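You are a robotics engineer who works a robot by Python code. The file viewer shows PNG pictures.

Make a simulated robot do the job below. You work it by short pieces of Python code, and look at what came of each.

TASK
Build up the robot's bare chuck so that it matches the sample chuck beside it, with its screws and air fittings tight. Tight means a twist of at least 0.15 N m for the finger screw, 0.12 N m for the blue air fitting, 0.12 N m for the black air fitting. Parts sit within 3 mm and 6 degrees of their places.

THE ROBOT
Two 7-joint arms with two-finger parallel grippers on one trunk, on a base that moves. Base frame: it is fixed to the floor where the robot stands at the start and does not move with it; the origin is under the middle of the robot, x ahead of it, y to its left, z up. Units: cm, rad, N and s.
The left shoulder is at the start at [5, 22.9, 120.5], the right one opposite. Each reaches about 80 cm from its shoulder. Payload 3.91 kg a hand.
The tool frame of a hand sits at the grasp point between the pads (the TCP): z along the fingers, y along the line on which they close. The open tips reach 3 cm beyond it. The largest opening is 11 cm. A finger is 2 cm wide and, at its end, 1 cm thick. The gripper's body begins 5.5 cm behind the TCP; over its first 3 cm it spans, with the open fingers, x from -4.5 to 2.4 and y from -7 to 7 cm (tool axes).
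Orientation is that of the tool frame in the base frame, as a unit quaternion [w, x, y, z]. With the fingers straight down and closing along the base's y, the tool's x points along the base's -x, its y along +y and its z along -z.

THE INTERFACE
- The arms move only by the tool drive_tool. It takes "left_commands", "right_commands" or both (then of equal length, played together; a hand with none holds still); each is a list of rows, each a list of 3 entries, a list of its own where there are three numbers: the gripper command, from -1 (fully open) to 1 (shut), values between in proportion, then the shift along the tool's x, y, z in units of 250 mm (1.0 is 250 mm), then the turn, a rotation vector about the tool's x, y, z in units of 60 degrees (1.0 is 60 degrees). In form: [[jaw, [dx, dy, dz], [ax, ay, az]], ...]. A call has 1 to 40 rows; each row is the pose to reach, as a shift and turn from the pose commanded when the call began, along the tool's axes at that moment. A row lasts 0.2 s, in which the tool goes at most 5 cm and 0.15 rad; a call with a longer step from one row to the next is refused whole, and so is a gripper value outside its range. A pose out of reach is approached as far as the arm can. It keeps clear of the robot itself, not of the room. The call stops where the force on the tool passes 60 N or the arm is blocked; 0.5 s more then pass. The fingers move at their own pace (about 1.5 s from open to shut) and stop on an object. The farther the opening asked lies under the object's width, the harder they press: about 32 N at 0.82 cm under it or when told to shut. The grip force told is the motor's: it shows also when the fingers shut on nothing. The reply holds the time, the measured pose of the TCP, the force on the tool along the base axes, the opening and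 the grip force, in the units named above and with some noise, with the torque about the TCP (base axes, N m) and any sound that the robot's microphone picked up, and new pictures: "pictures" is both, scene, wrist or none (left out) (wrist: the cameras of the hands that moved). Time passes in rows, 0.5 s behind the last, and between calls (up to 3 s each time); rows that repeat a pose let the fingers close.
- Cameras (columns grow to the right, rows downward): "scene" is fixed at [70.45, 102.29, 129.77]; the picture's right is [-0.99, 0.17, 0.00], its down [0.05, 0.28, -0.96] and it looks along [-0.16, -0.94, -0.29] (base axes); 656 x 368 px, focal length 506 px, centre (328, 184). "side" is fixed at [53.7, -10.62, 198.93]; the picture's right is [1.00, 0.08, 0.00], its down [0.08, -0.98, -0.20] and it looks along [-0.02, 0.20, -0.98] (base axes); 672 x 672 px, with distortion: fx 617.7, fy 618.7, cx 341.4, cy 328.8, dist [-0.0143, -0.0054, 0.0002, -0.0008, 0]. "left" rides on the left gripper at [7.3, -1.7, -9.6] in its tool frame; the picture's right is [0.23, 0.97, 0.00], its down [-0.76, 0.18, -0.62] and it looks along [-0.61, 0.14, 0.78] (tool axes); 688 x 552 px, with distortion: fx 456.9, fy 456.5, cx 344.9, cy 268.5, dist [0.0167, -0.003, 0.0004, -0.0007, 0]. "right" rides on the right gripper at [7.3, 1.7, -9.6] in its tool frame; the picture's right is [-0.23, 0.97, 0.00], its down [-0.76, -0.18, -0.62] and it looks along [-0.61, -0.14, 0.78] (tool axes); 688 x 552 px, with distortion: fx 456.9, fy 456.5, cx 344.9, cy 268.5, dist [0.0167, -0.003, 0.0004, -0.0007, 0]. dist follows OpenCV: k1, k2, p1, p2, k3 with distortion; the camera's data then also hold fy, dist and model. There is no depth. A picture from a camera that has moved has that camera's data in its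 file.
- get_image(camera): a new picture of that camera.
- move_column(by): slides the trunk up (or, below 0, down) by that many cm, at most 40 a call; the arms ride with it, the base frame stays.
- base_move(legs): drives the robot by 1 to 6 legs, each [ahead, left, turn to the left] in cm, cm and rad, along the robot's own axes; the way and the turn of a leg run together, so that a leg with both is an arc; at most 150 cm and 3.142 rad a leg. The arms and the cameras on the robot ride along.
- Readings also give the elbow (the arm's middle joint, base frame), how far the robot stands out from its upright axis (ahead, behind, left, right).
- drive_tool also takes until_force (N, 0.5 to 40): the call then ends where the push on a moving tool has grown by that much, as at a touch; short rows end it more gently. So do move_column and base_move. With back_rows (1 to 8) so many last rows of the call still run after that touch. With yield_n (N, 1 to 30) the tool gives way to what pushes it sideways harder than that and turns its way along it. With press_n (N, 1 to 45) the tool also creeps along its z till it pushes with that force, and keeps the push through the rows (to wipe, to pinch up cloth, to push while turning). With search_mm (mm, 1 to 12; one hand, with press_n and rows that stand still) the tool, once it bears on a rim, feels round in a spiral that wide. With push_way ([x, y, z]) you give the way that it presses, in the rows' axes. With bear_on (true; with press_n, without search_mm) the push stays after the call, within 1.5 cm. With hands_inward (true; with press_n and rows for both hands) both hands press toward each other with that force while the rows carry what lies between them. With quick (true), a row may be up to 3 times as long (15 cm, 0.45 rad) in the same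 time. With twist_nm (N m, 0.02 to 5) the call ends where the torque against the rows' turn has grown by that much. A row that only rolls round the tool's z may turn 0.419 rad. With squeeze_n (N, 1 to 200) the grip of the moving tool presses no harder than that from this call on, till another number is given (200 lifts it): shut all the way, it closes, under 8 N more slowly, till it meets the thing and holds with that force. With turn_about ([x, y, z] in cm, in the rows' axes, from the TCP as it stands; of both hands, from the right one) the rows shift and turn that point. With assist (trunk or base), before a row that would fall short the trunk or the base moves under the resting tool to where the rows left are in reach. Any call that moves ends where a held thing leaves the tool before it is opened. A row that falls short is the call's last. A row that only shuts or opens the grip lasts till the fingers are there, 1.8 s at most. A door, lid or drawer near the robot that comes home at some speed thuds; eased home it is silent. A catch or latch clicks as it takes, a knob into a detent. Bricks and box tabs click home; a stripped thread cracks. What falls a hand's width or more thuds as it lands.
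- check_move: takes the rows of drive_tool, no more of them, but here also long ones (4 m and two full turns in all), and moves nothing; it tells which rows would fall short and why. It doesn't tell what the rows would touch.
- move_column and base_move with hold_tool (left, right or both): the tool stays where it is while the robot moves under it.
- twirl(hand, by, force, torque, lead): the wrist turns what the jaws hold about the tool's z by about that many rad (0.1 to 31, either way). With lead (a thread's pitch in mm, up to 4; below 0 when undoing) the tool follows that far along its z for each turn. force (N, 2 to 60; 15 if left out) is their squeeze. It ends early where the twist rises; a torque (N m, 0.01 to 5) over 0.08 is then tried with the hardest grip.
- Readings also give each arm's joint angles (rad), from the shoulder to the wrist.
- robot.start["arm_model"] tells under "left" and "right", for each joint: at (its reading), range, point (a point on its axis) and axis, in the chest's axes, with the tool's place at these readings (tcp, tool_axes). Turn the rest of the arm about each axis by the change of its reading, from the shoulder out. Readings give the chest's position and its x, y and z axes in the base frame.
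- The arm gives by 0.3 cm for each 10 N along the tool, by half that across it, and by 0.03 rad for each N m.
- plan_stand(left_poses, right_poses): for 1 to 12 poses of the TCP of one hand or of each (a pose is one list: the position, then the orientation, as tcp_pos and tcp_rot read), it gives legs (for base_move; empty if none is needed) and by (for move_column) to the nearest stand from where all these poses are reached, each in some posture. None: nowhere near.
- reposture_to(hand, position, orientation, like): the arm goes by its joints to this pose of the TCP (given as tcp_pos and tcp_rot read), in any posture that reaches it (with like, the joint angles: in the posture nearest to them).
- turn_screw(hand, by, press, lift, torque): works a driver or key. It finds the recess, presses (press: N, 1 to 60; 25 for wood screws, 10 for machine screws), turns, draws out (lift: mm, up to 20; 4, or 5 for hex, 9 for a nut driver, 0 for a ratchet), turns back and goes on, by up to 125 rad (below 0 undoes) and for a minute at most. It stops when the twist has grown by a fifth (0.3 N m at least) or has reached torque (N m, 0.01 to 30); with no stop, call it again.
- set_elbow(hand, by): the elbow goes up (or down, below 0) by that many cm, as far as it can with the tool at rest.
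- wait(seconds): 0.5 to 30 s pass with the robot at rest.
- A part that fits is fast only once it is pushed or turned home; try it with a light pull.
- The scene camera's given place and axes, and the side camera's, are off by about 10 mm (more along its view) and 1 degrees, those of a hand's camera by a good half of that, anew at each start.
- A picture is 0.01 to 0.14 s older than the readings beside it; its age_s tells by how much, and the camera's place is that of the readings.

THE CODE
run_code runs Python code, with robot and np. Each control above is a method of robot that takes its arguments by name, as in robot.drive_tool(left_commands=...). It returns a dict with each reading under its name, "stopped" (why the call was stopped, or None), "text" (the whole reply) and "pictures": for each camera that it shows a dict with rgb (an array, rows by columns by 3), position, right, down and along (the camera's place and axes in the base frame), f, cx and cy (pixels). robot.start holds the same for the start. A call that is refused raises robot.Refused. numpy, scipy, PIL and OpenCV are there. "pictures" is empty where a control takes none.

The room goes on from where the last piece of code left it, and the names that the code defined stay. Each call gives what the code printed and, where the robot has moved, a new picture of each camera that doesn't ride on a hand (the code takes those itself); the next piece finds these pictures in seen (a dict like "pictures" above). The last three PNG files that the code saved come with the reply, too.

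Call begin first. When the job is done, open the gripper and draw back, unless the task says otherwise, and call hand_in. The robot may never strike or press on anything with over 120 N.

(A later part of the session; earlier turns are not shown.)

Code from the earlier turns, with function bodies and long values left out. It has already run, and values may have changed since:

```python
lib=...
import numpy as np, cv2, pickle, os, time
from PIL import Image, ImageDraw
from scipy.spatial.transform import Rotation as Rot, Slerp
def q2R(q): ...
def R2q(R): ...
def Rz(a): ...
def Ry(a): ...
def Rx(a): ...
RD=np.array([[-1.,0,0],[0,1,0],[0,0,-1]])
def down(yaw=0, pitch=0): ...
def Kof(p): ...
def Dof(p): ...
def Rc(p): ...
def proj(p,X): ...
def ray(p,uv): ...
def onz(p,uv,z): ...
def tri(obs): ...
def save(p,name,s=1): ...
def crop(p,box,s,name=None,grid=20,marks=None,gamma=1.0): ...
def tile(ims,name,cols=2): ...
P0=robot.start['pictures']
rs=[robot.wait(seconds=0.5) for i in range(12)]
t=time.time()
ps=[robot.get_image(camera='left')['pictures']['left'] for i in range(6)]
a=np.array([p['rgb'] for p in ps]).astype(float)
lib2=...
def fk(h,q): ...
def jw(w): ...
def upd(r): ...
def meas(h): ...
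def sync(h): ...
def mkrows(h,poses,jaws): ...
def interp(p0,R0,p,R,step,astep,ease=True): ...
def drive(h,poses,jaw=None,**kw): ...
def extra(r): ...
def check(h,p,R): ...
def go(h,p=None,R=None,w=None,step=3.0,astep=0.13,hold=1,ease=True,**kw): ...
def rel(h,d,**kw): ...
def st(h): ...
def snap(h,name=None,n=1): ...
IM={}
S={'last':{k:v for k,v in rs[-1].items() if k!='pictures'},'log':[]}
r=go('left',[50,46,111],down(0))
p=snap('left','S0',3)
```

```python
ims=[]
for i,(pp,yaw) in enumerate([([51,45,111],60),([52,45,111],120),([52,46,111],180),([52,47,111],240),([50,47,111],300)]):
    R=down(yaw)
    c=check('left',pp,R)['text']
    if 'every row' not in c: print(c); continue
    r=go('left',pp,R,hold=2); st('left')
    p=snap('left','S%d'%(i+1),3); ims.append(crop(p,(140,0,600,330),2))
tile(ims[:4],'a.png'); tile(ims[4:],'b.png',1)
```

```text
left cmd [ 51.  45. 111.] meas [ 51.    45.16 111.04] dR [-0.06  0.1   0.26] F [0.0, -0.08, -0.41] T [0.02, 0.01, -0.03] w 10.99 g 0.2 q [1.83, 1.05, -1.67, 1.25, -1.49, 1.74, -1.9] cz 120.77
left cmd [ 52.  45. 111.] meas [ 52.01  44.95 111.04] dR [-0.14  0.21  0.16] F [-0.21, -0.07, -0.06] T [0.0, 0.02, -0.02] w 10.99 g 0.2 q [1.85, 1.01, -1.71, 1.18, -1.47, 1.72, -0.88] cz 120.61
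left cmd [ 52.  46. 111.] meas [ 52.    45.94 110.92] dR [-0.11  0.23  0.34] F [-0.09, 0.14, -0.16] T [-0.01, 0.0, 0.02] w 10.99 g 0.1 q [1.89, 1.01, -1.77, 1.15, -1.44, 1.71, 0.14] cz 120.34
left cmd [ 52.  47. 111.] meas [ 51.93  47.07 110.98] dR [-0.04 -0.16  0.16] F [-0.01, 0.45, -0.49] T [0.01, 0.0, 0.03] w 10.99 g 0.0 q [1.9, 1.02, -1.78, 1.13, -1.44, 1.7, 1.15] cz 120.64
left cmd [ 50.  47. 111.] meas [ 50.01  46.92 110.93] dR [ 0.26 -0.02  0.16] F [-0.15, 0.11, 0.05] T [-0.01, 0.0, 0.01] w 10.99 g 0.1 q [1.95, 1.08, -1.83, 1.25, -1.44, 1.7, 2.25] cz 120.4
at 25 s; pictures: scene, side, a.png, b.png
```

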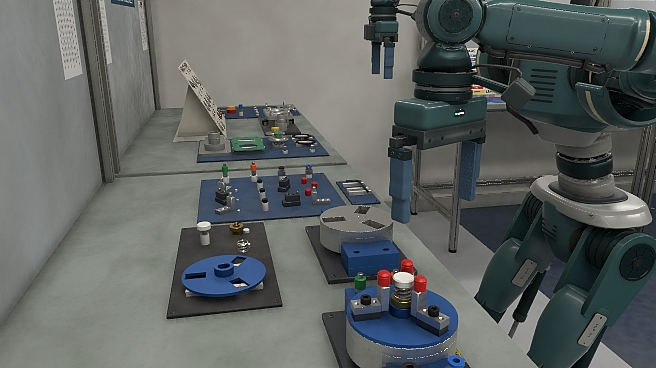

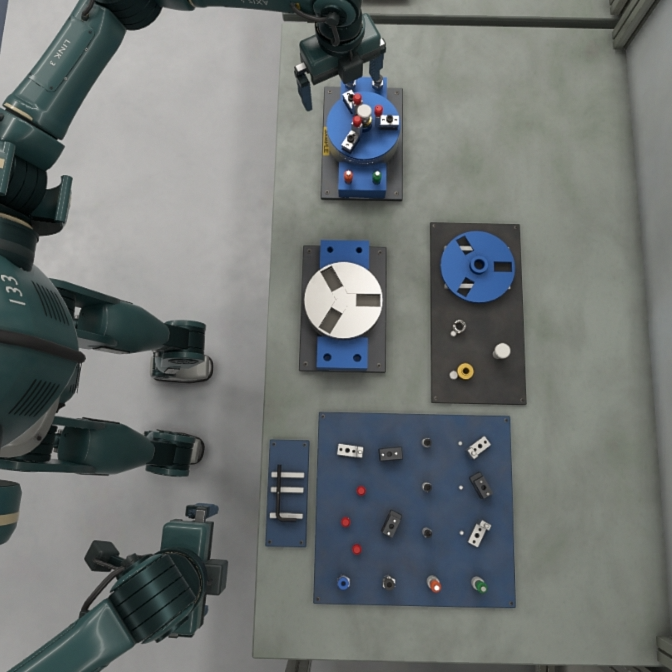

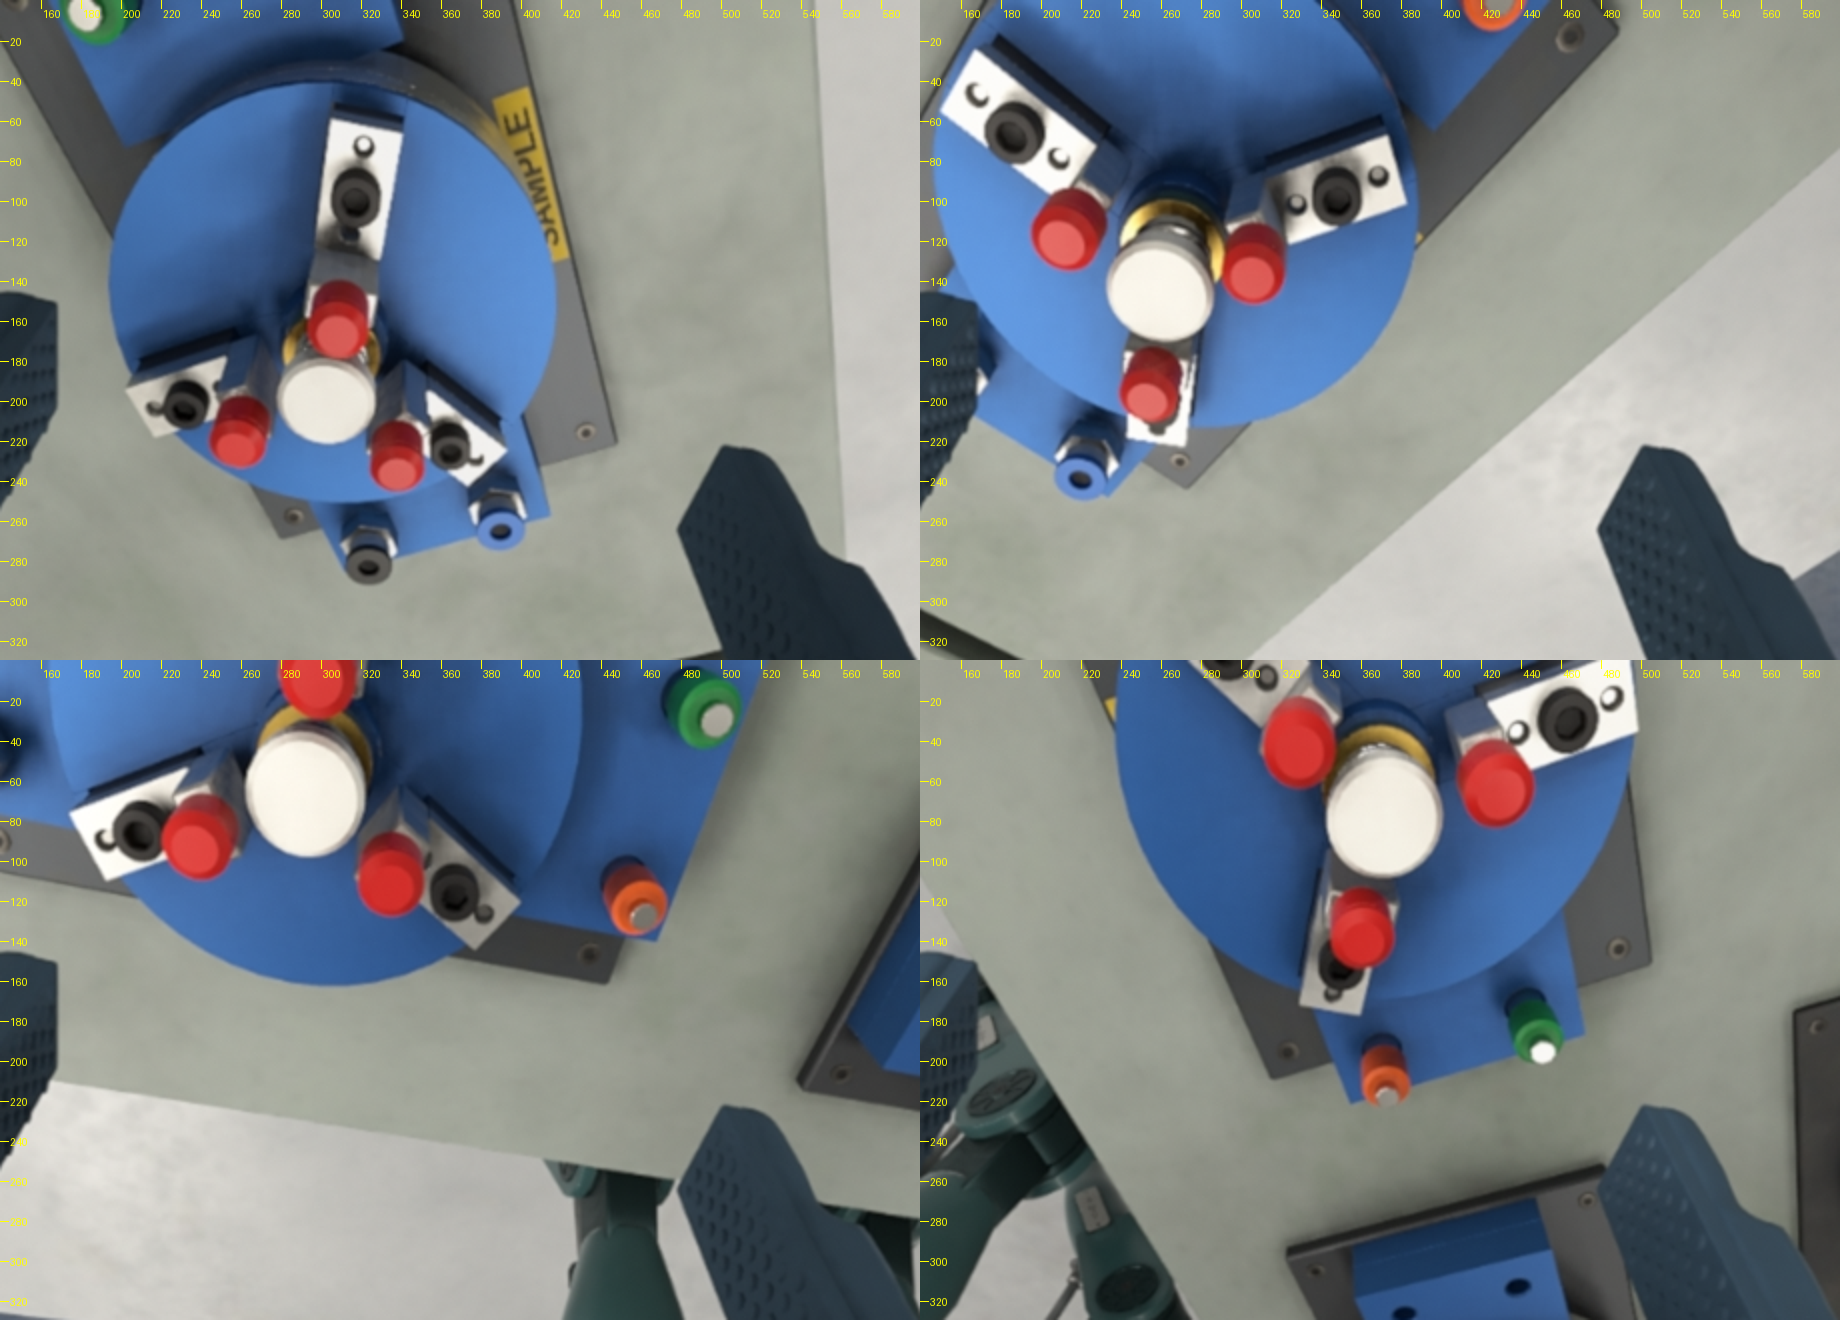

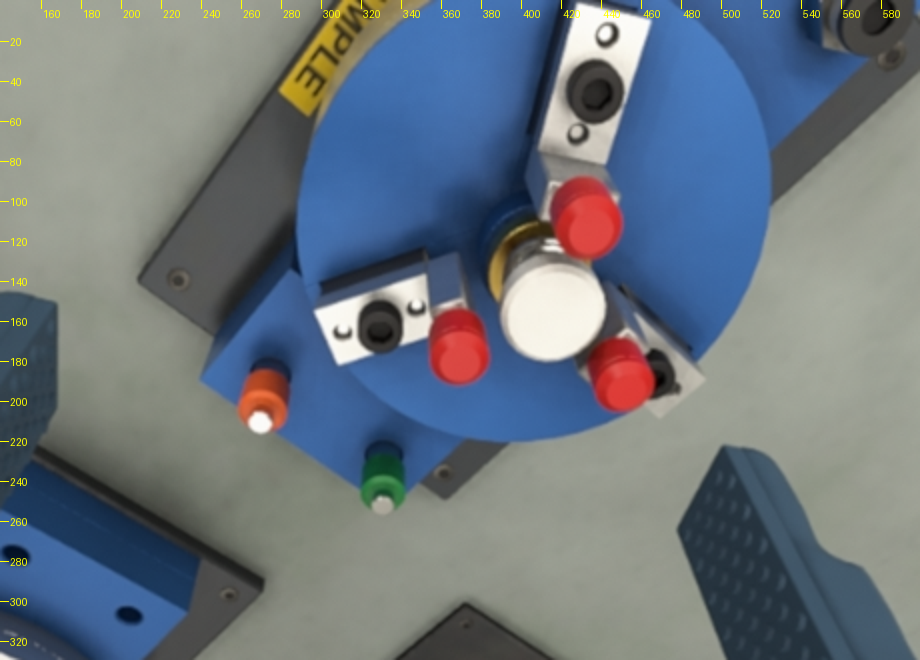

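```python
def ortho(p,c,z,half,res=0.02,yaw=0):
    # top view: picture right = base -y, picture up = base +x (yaw turns it)
    hx,hy=(half,half) if np.isscalar(half) else half
    a=np.arange(-hx,hx+1e-9,res); b=np.arange(-hy,hy+1e-9,res)
    A,B=np.meshgrid(a,b)
    cs,sn=np.cos(np.radians(yaw)),np.sin(np.radians(yaw))
    X=np.c_[(c[0]+A*cs+B*sn).ravel(),(c[1]+A*sn-B*cs).ravel(),np.full(A.size,z)]
    uv=proj(p,X).astype(np.float32)
    return cv2.remap(p['rgb'],uv[:,0].reshape(A.shape),uv[:,1].reshape(A.shape),cv2.INTER_CUBIC)
# (picture right = +x, up = +y at yaw 0)
r=go('left',[48,44,113],down(150),hold=0); r=go('left',[46,42,113],down(10)); st('left')
R=down(10,-45)
print(R[:,2]); print(check('left',[44.5,45,105.5],R)['text'])
```

```text
left cmd [ 46.  42. 113.] meas [ 46.08  42.08 112.97] dR [-0.09 -0.24  0.1 ] F [-0.15, 0.11, 0.05] T [-0.02, -0.02, 0.01] w 10.99 g 0.0 q [1.9, 1.18, -1.64, 1.54, -1.45, 1.8, -2.59] cz 120.53
[ 0.696  0.123 -0.707]
every row is in reach
at 35 s; pictures: scene, side
```

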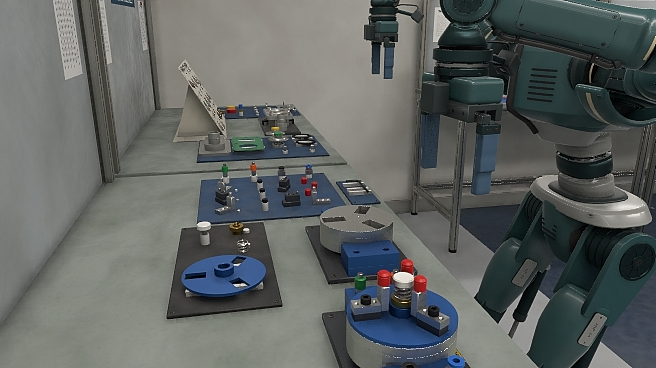

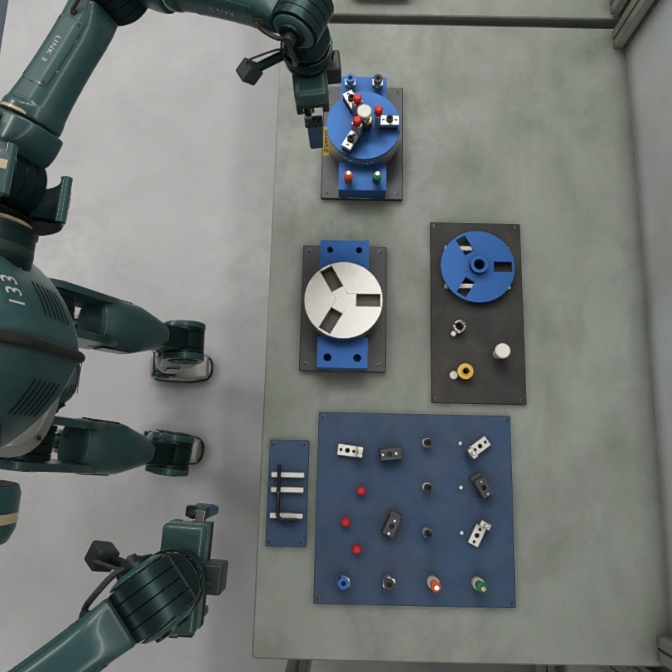

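```python
R=down(0,-45)
r=go('left',[44.5,46.5,110],R); st('left')
r=go('left',[45,46.5,104.5],R,hold=2); st('left')
p=snap('left','S6',4); save(p,'a.png',1.5); crop(p,(220,60,480,260),5,'b.png')
```

```text
left cmd [ 44.5  46.5 110. ] meas [ 44.59  46.5  110.15] dR [ 0.32 -0.03  0.13] F [-0.15, 0.11, 0.05] T [0.0, -0.02, 0.02] w 10.99 g 0.1 q [1.8, 1.73, -1.67, 2.04, -1.82, 0.96, -2.75] cz 120.15
left cmd [ 45.   46.5 104.5] meas [ 44.83  46.53 104.41] dR [ 0.26 -0.03 -0.02] F [0.5, -0.17, -0.64] T [0.01, 0.0, 0.02] w 10.99 g 0.0 q [1.7, 1.72, -1.76, 2.03, -1.93, 0.79, -2.69] cz 120.15
at 38 s; pictures: scene, side, a.png, b.png
```

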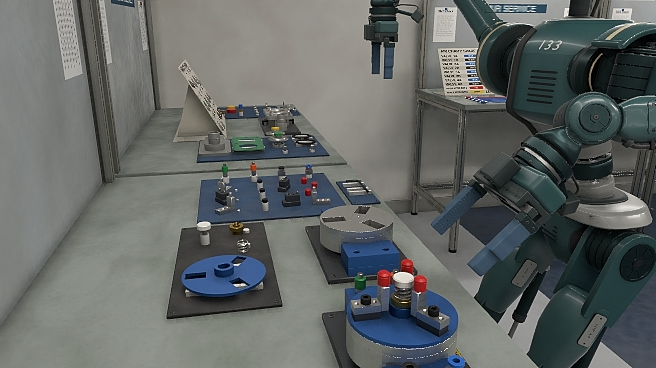

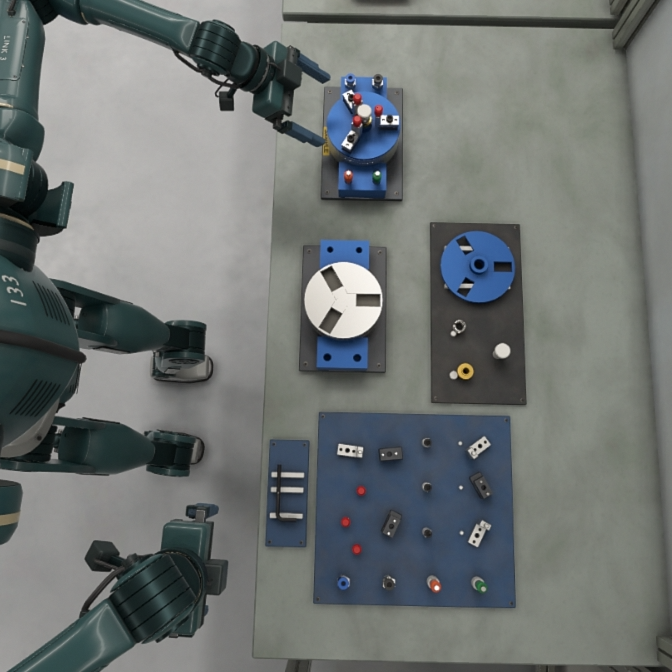

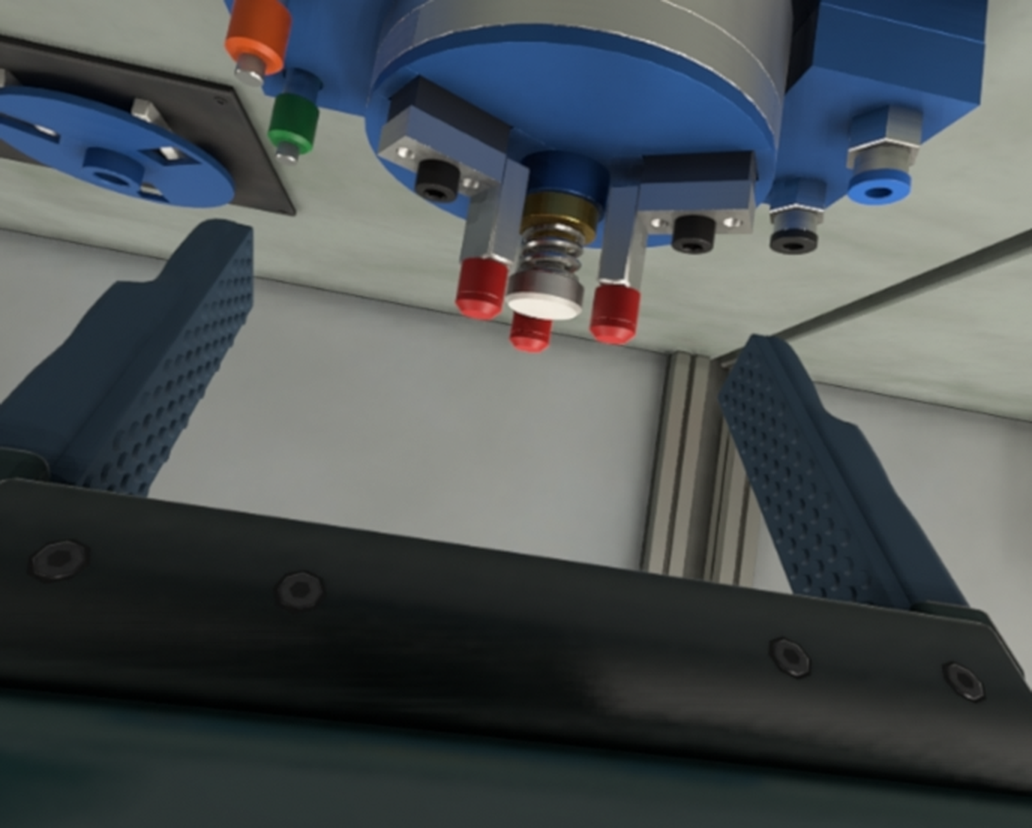

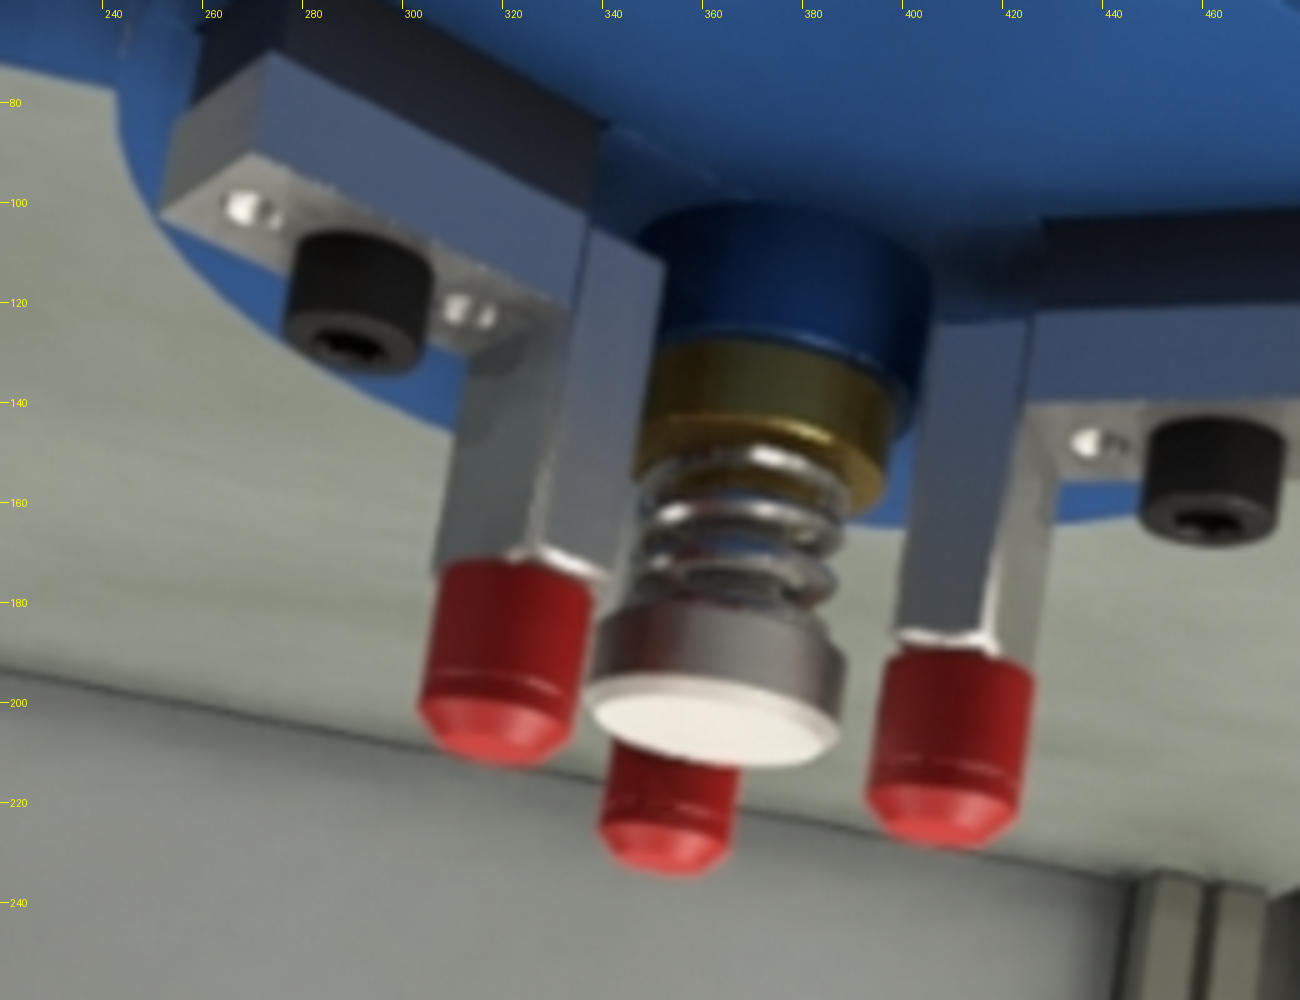

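```python
r=go('left',[42.5,47.5,100.0],R,hold=2); st('left')
p=snap('left','S7',4); Image.fromarray(p['rgb'][0:330][::-1,::-1]).resize((1720,825),Image.LANCZOS).save('a.png')
r=go('left',[42.5,45,112],R)
r=go('left',[47,20,112],down(0),hold=2); st('left')
def pose(p,R): return list(map(float,p))+R2q(R)
lp=[pose([75,24.5,94],down(0)),pose([79.5,8.7,95],down(0)),pose([54,16,104],down(0)),pose([54,16,97],down(90))]
rp=[pose([77,-29,96],down(0)),pose([77,-6,93],down(0)),pose([54,16,104],down(0)),pose([54,24,97],down(0)),pose([45,-14,94],down(0))]
print(robot.plan_stand(left_poses=lp,right_poses=rp))
```

```text
left cmd [ 42.5  47.5 100. ] meas [ 42.39  47.61 100.34] dR [ 0.21 -0.03  0.09] F [-0.12, 0.06, 0.04] T [-0.02, -0.03, -0.03] w 10.99 g 0.0 q [1.69, 1.8, -1.9, 2.05, -2.02, 0.66, -2.69] cz 120.14
left cmd [ 47.  20. 112.] meas [ 47.03  19.93 112.11] dR [-0.11 -0.11  0.11] F [0.02, -0.55, -0.35] T [-0.02, -0.02, -0.02] w 10.99 g 0.0 q [1.86, 0.76, -1.63, 1.7, -1.35, 1.68, -2.2] cz 120.6
{'stopped': None, 'text': 'legs: None\nby: None', 'legs': None, 'by': None, 'pictures': {}}
at 45 s; pictures: scene, side, a.png
```

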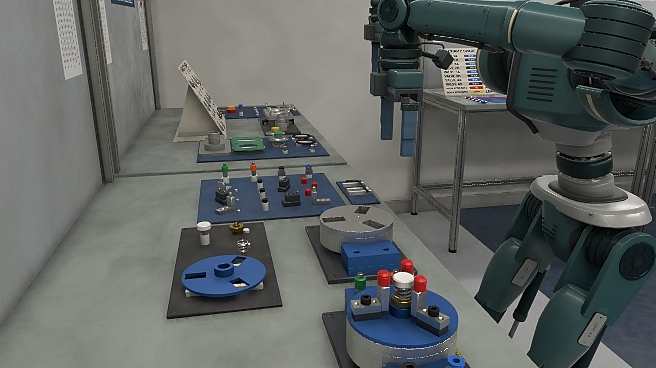

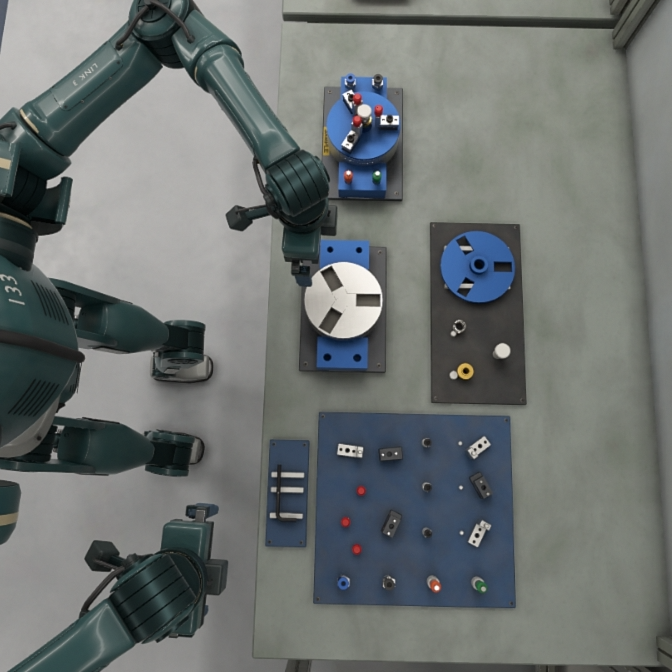

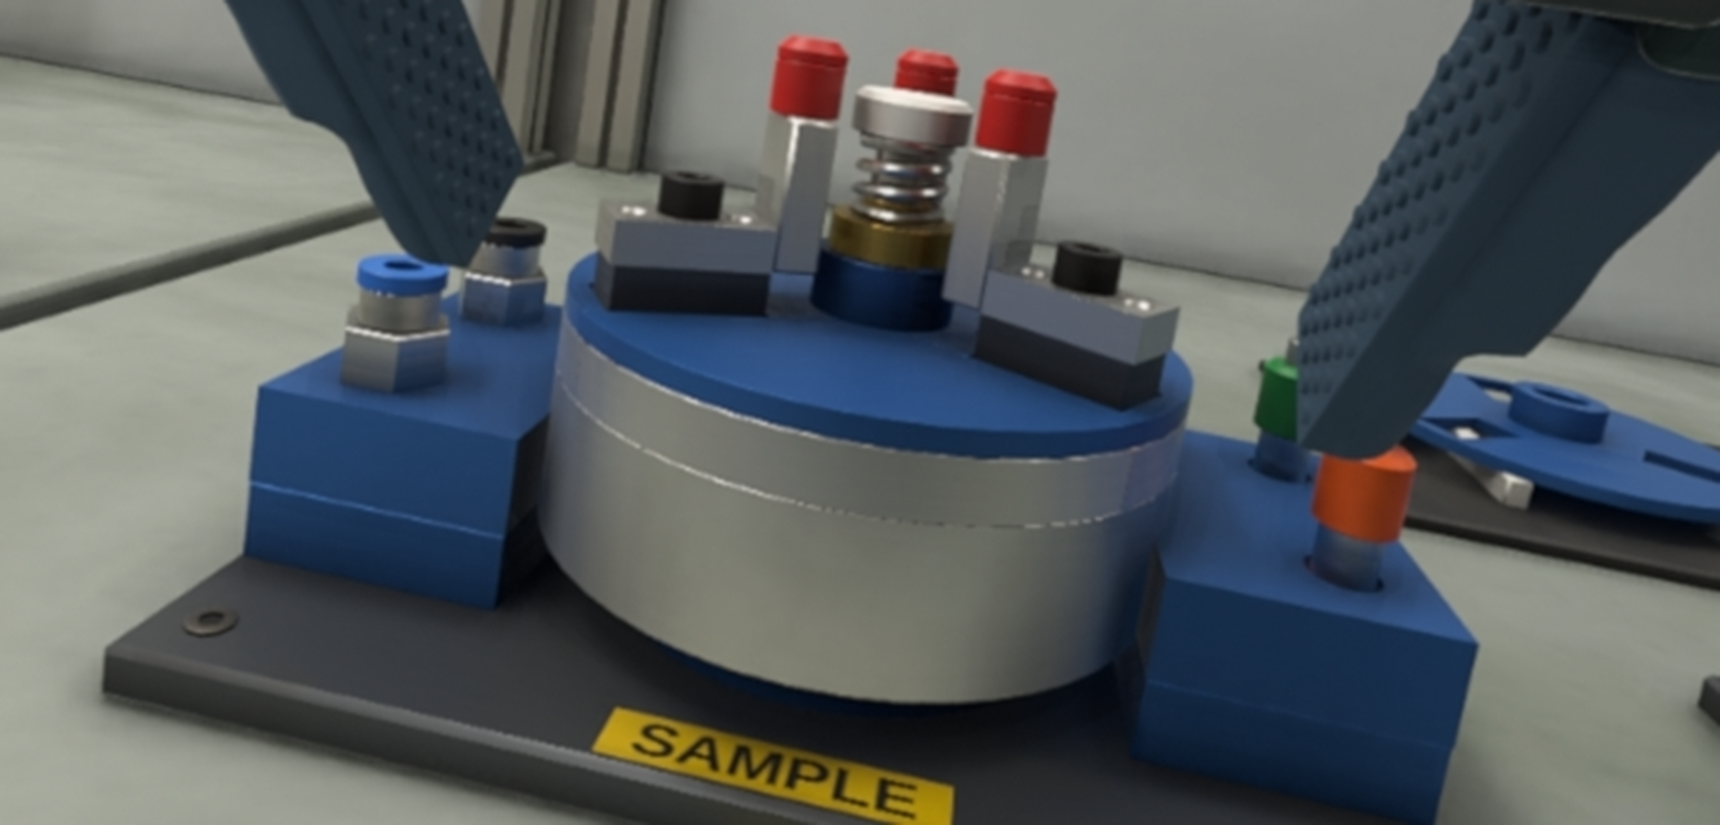

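```python
def ps(**k):
    r=robot.plan_stand(**k); return r['legs'],r['by']
print('L cover',ps(left_poses=[lp[0],lp[2]]))
print('L pusher',ps(left_poses=[lp[1],lp[2]]))
print('L all',ps(left_poses=lp))
print('R green',ps(right_poses=[rp[0]]))
print('R finger',ps(right_poses=[rp[1]]))
print('R green+chuck',ps(right_poses=[rp[0],rp[2]]))
print('R finger+chuck',ps(right_poses=[rp[1],rp[2]]))
print('R all',ps(right_poses=rp))
print('R pusher',ps(right_poses=[lp[1],lp[2]]))
print('R cover',ps(right_poses=[lp[0],lp[2]]))
sd=seen['side']
print(onz(sd,[(262,400),(254,650),(280,100)],89))
print(onz(sd,[(165,318),(168,345)],45), onz(sd,[(212,368)],3))
```

```text
L cover ([[22.5, 0.0, 0.0]], 0.0)
L pusher ([[22.5, -15.0, 0.0], [0.0, 0.0, -0.262]], 0.0)
L all ([[22.5, -15.0, 0.0], [0.0, 0.0, -0.262]], 0.0)
R green ([[22.5, -7.5, 0.0]], 0.0)
R finger ([[22.5, 0.0, 0.0], [0.0, 0.0, 0.262]], 0.0)
R green+chuck ([[22.5, 0.0, 0.0]], 0.0)
R finger+chuck ([[22.5, 0.0, 0.0], [0.0, 0.0, 0.262]], 0.0)
R all ([[22.5, 22.5, 0.0]], 0.0)
R pusher ([[22.5, 15.0, 0.0], [0.0, 0.0, 0.262]], 0.0)
R cover ([[22.5, 22.5, 0.0], [0.0, 0.0, 0.262]], 0.0)
[[ 38.913  -2.396  89.   ]
 [ 41.856 -43.381  89.   ]
 [ 36.293  56.302  89.   ]]
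[[ 6.123 19.666 45.   ]
 [ 7.828 12.793 45.   ]] [[10.349 12.902  3.   ]]
at 45 s; pictures: scene, side
```

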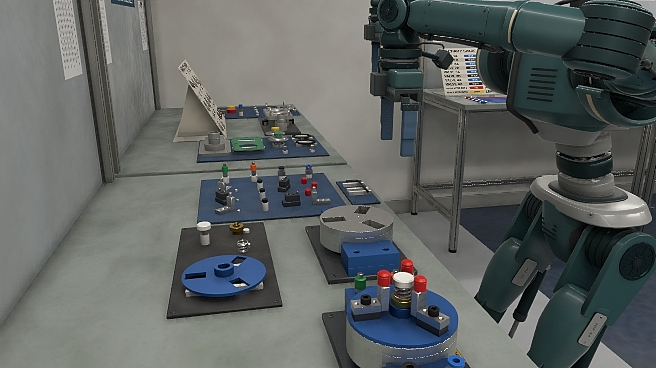

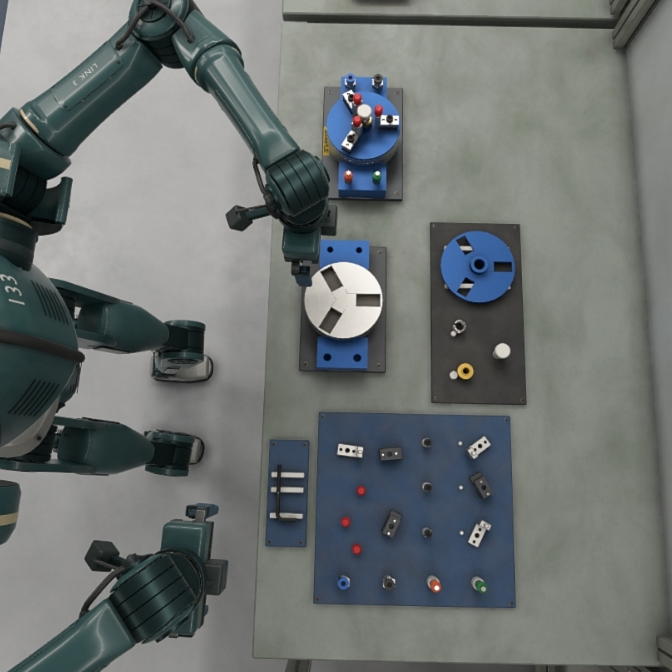

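```python
def bmove(legs,**kw):
    b0=np.array(S['last']['robot x, y, heading'])
    r=upd(robot.base_move(legs=legs,**kw)); print(r['stopped'],extra(r),r['robot x, y, heading'],r['stands out'])
    for h in('left','right'): sync(h)
    return r
r=bmove([[23,4,0]]); st('left'); st('right')
p=snap('left','L1',3); save(p,'a.png',1.5); p=snap('right','R1',3); save(p,'b.png',1.5)
```

```text
None  [23.01, 3.87, 0.0] [51.6, 29.5, 49.2, 50.5]
left cmd [ 69.85  23.77 112.  ] meas [ 69.85  23.77 112.  ] dR [0. 0. 0.] F [0.02, -0.55, -0.35] T [0.01, -0.01, 0.0] w 10.99 g 0.0 q [1.86, 0.76, -1.63, 1.7, -1.35, 1.68, -2.2] cz 120.78
right cmd [ 60.61 -20.87 119.37] meas [ 60.61 -20.87 119.37] dR [0. 0. 0.] F [0.07, -0.03, 0.13] T [-0.02, 0.04, -0.01] w 11.02 g 0.0 q [-0.33, 2.4, 0.59, 1.96, -0.81, 1.39, -2.44] cz 120.78
at 47 s; pictures: scene, side, a.png, b.png
```

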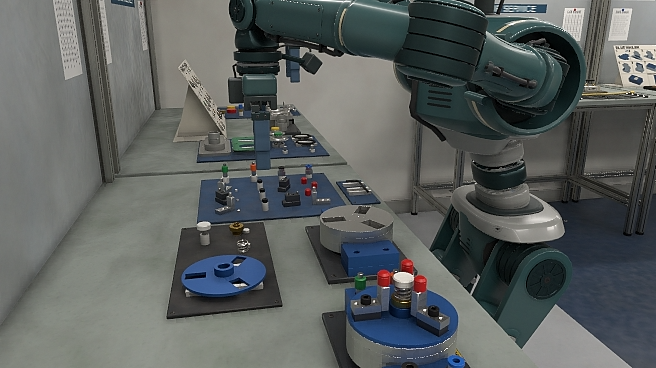

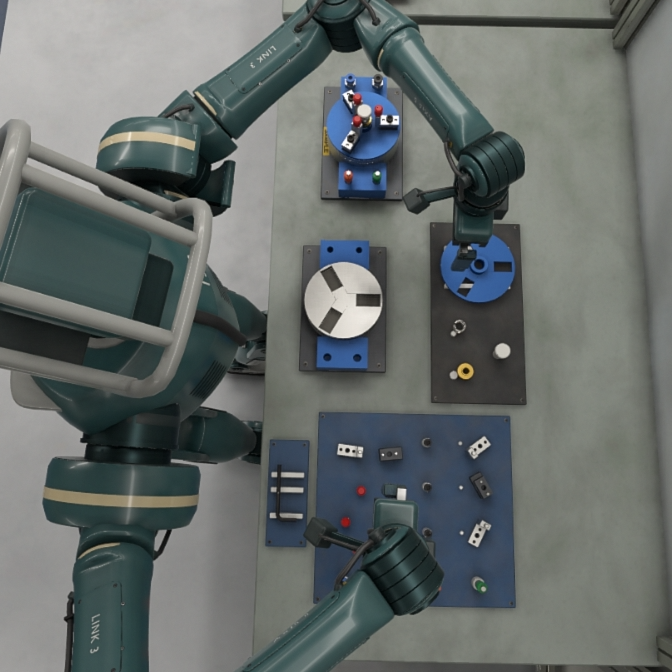

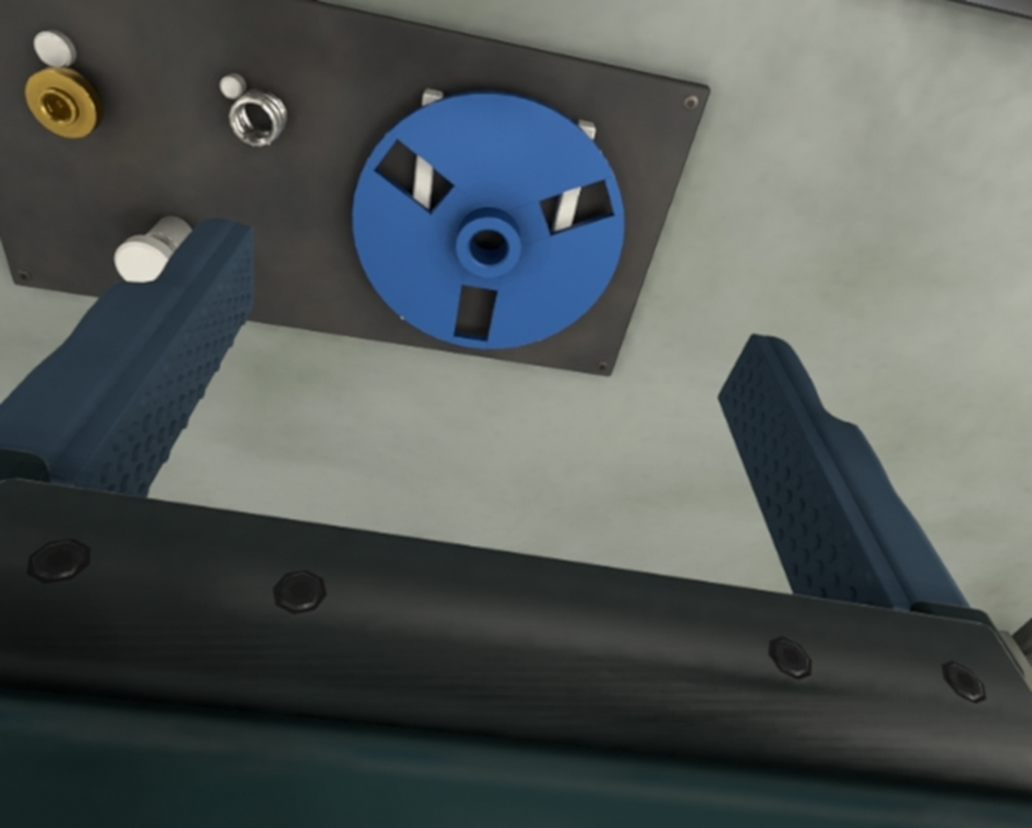

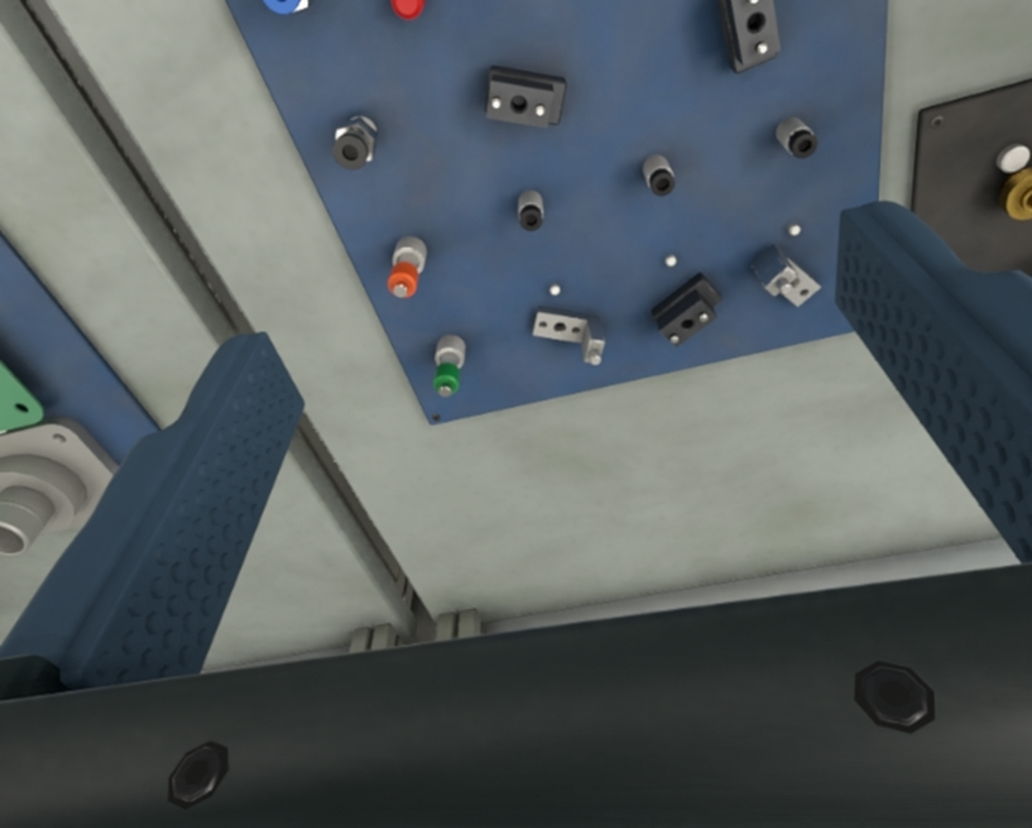

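```python
def view(h,name,p,R,n=3):
    c=check(h,p,R)['text']
    if 'every row' not in c: print(name,c); return None
    go(h,p,R,hold=2); st(h); return snap(h,name,n)
S['right']['R']=RD.copy(); S['left']['R']=RD.copy()
ims=[]
for i,(pp,yaw) in enumerate([([66,-22,107],0),([68,-10,106],0),([54,-10,106],0),([54,-23,106],0),([60,-18,110],-60),([58,-22,110],-120),([52,-16,110],-180),([58,-10,110],-240)]):
    p=view('right','T%d'%i,pp,down(yaw))
    if p: ims.append(crop(p,(0,0,688,450),1.3,grid=50))
tile(ims[:4],'a.png'); tile(ims[4:],'b.png')
```

```text
right cmd [ 66. -22. 107.] meas [ 66.24 -22.1  107.05] dR [0.11 0.   0.  ] F [0.5, -0.47, -0.16] T [0.02, 0.0, 0.01] w 11.02 g 0.0 q [-0.72, 2.38, 0.61, 1.9, -1.07, 1.16, -2.41] cz 120.58
right cmd [ 68. -10. 106.] meas [ 68.08 -10.21 106.03] dR [0.11 0.   0.  ] F [0.09, 0.07, 0.4] T [-0.02, -0.01, -0.03] w 11.02 g 0.0 q [-1.08, 2.56, 1.08, 1.78, -1.21, 1.3, -2.09] cz 120.75
right cmd [ 54. -10. 106.] meas [ 54.08 -10.1  106.08] dR [ 0.11 -0.11  0.  ] F [-0.62, -0.05, -0.03] T [0.01, 0.0, 0.01] w 11.02 g 0.0 q [-0.93, 2.42, 1.07, 2.32, -1.24, 1.23, -1.72] cz 120.61
right cmd [ 54. -23. 106.] meas [ 54.1  -23.04 106.24] dR [0.11 0.   0.  ] F [0.21, -0.17, -0.4] T [0.02, -0.01, 0.02] w 11.02 g 0.2 q [-0.73, 1.92, 0.83, 2.36, -1.34, 1.44, -2.12] cz 120.74
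right cmd [ 60. -18. 110.] meas [ 60.15 -18.17 109.96] dR [ 0.02  0.26 -0.1 ] F [-0.31, 0.5, 0.22] T [0.01, -0.02, -0.02] w 11.02 g 0.0 q [-0.74, 2.26, 0.88, 2.11, -1.14, 1.34, -1.09] cz 120.58
right cmd [ 58. -22. 110.] meas [ 58.06 -22.03 109.91] dR [ 0.1   0.06 -0.16] F [0.21, 0.04, 0.13] T [0.02, 0.01, -0.03] w 11.02 g 0.0 q [-0.54, 2.15, 0.67, 2.19, -1.13, 1.33, -0.14] cz 120.57
right cmd [ 52. -16. 110.] meas [ 52.04 -16.03 110.01] dR [-0.23  0.11  0.23] F [0.16, -0.45, -0.09] T [0.03, 0.0, 0.0] w 11.02 g 0.0 q [-0.41, 2.36, 0.65, 2.4, -1.0, 1.13, 1.11] cz 120.61
right cmd [ 58. -10. 110.] meas [ 58.19 -10.03 109.96] dR [ 0.17  0.3  -0.  ] F [-0.22, 0.25, -0.2] T [0.0, 0.03, -0.02] w 11.02 g 0.1 q [-0.78, 2.49, 0.98, 2.14, -1.06, 1.23, 2.26] cz 120.58
at 67 s; pictures: scene, side, a.png, b.png
```

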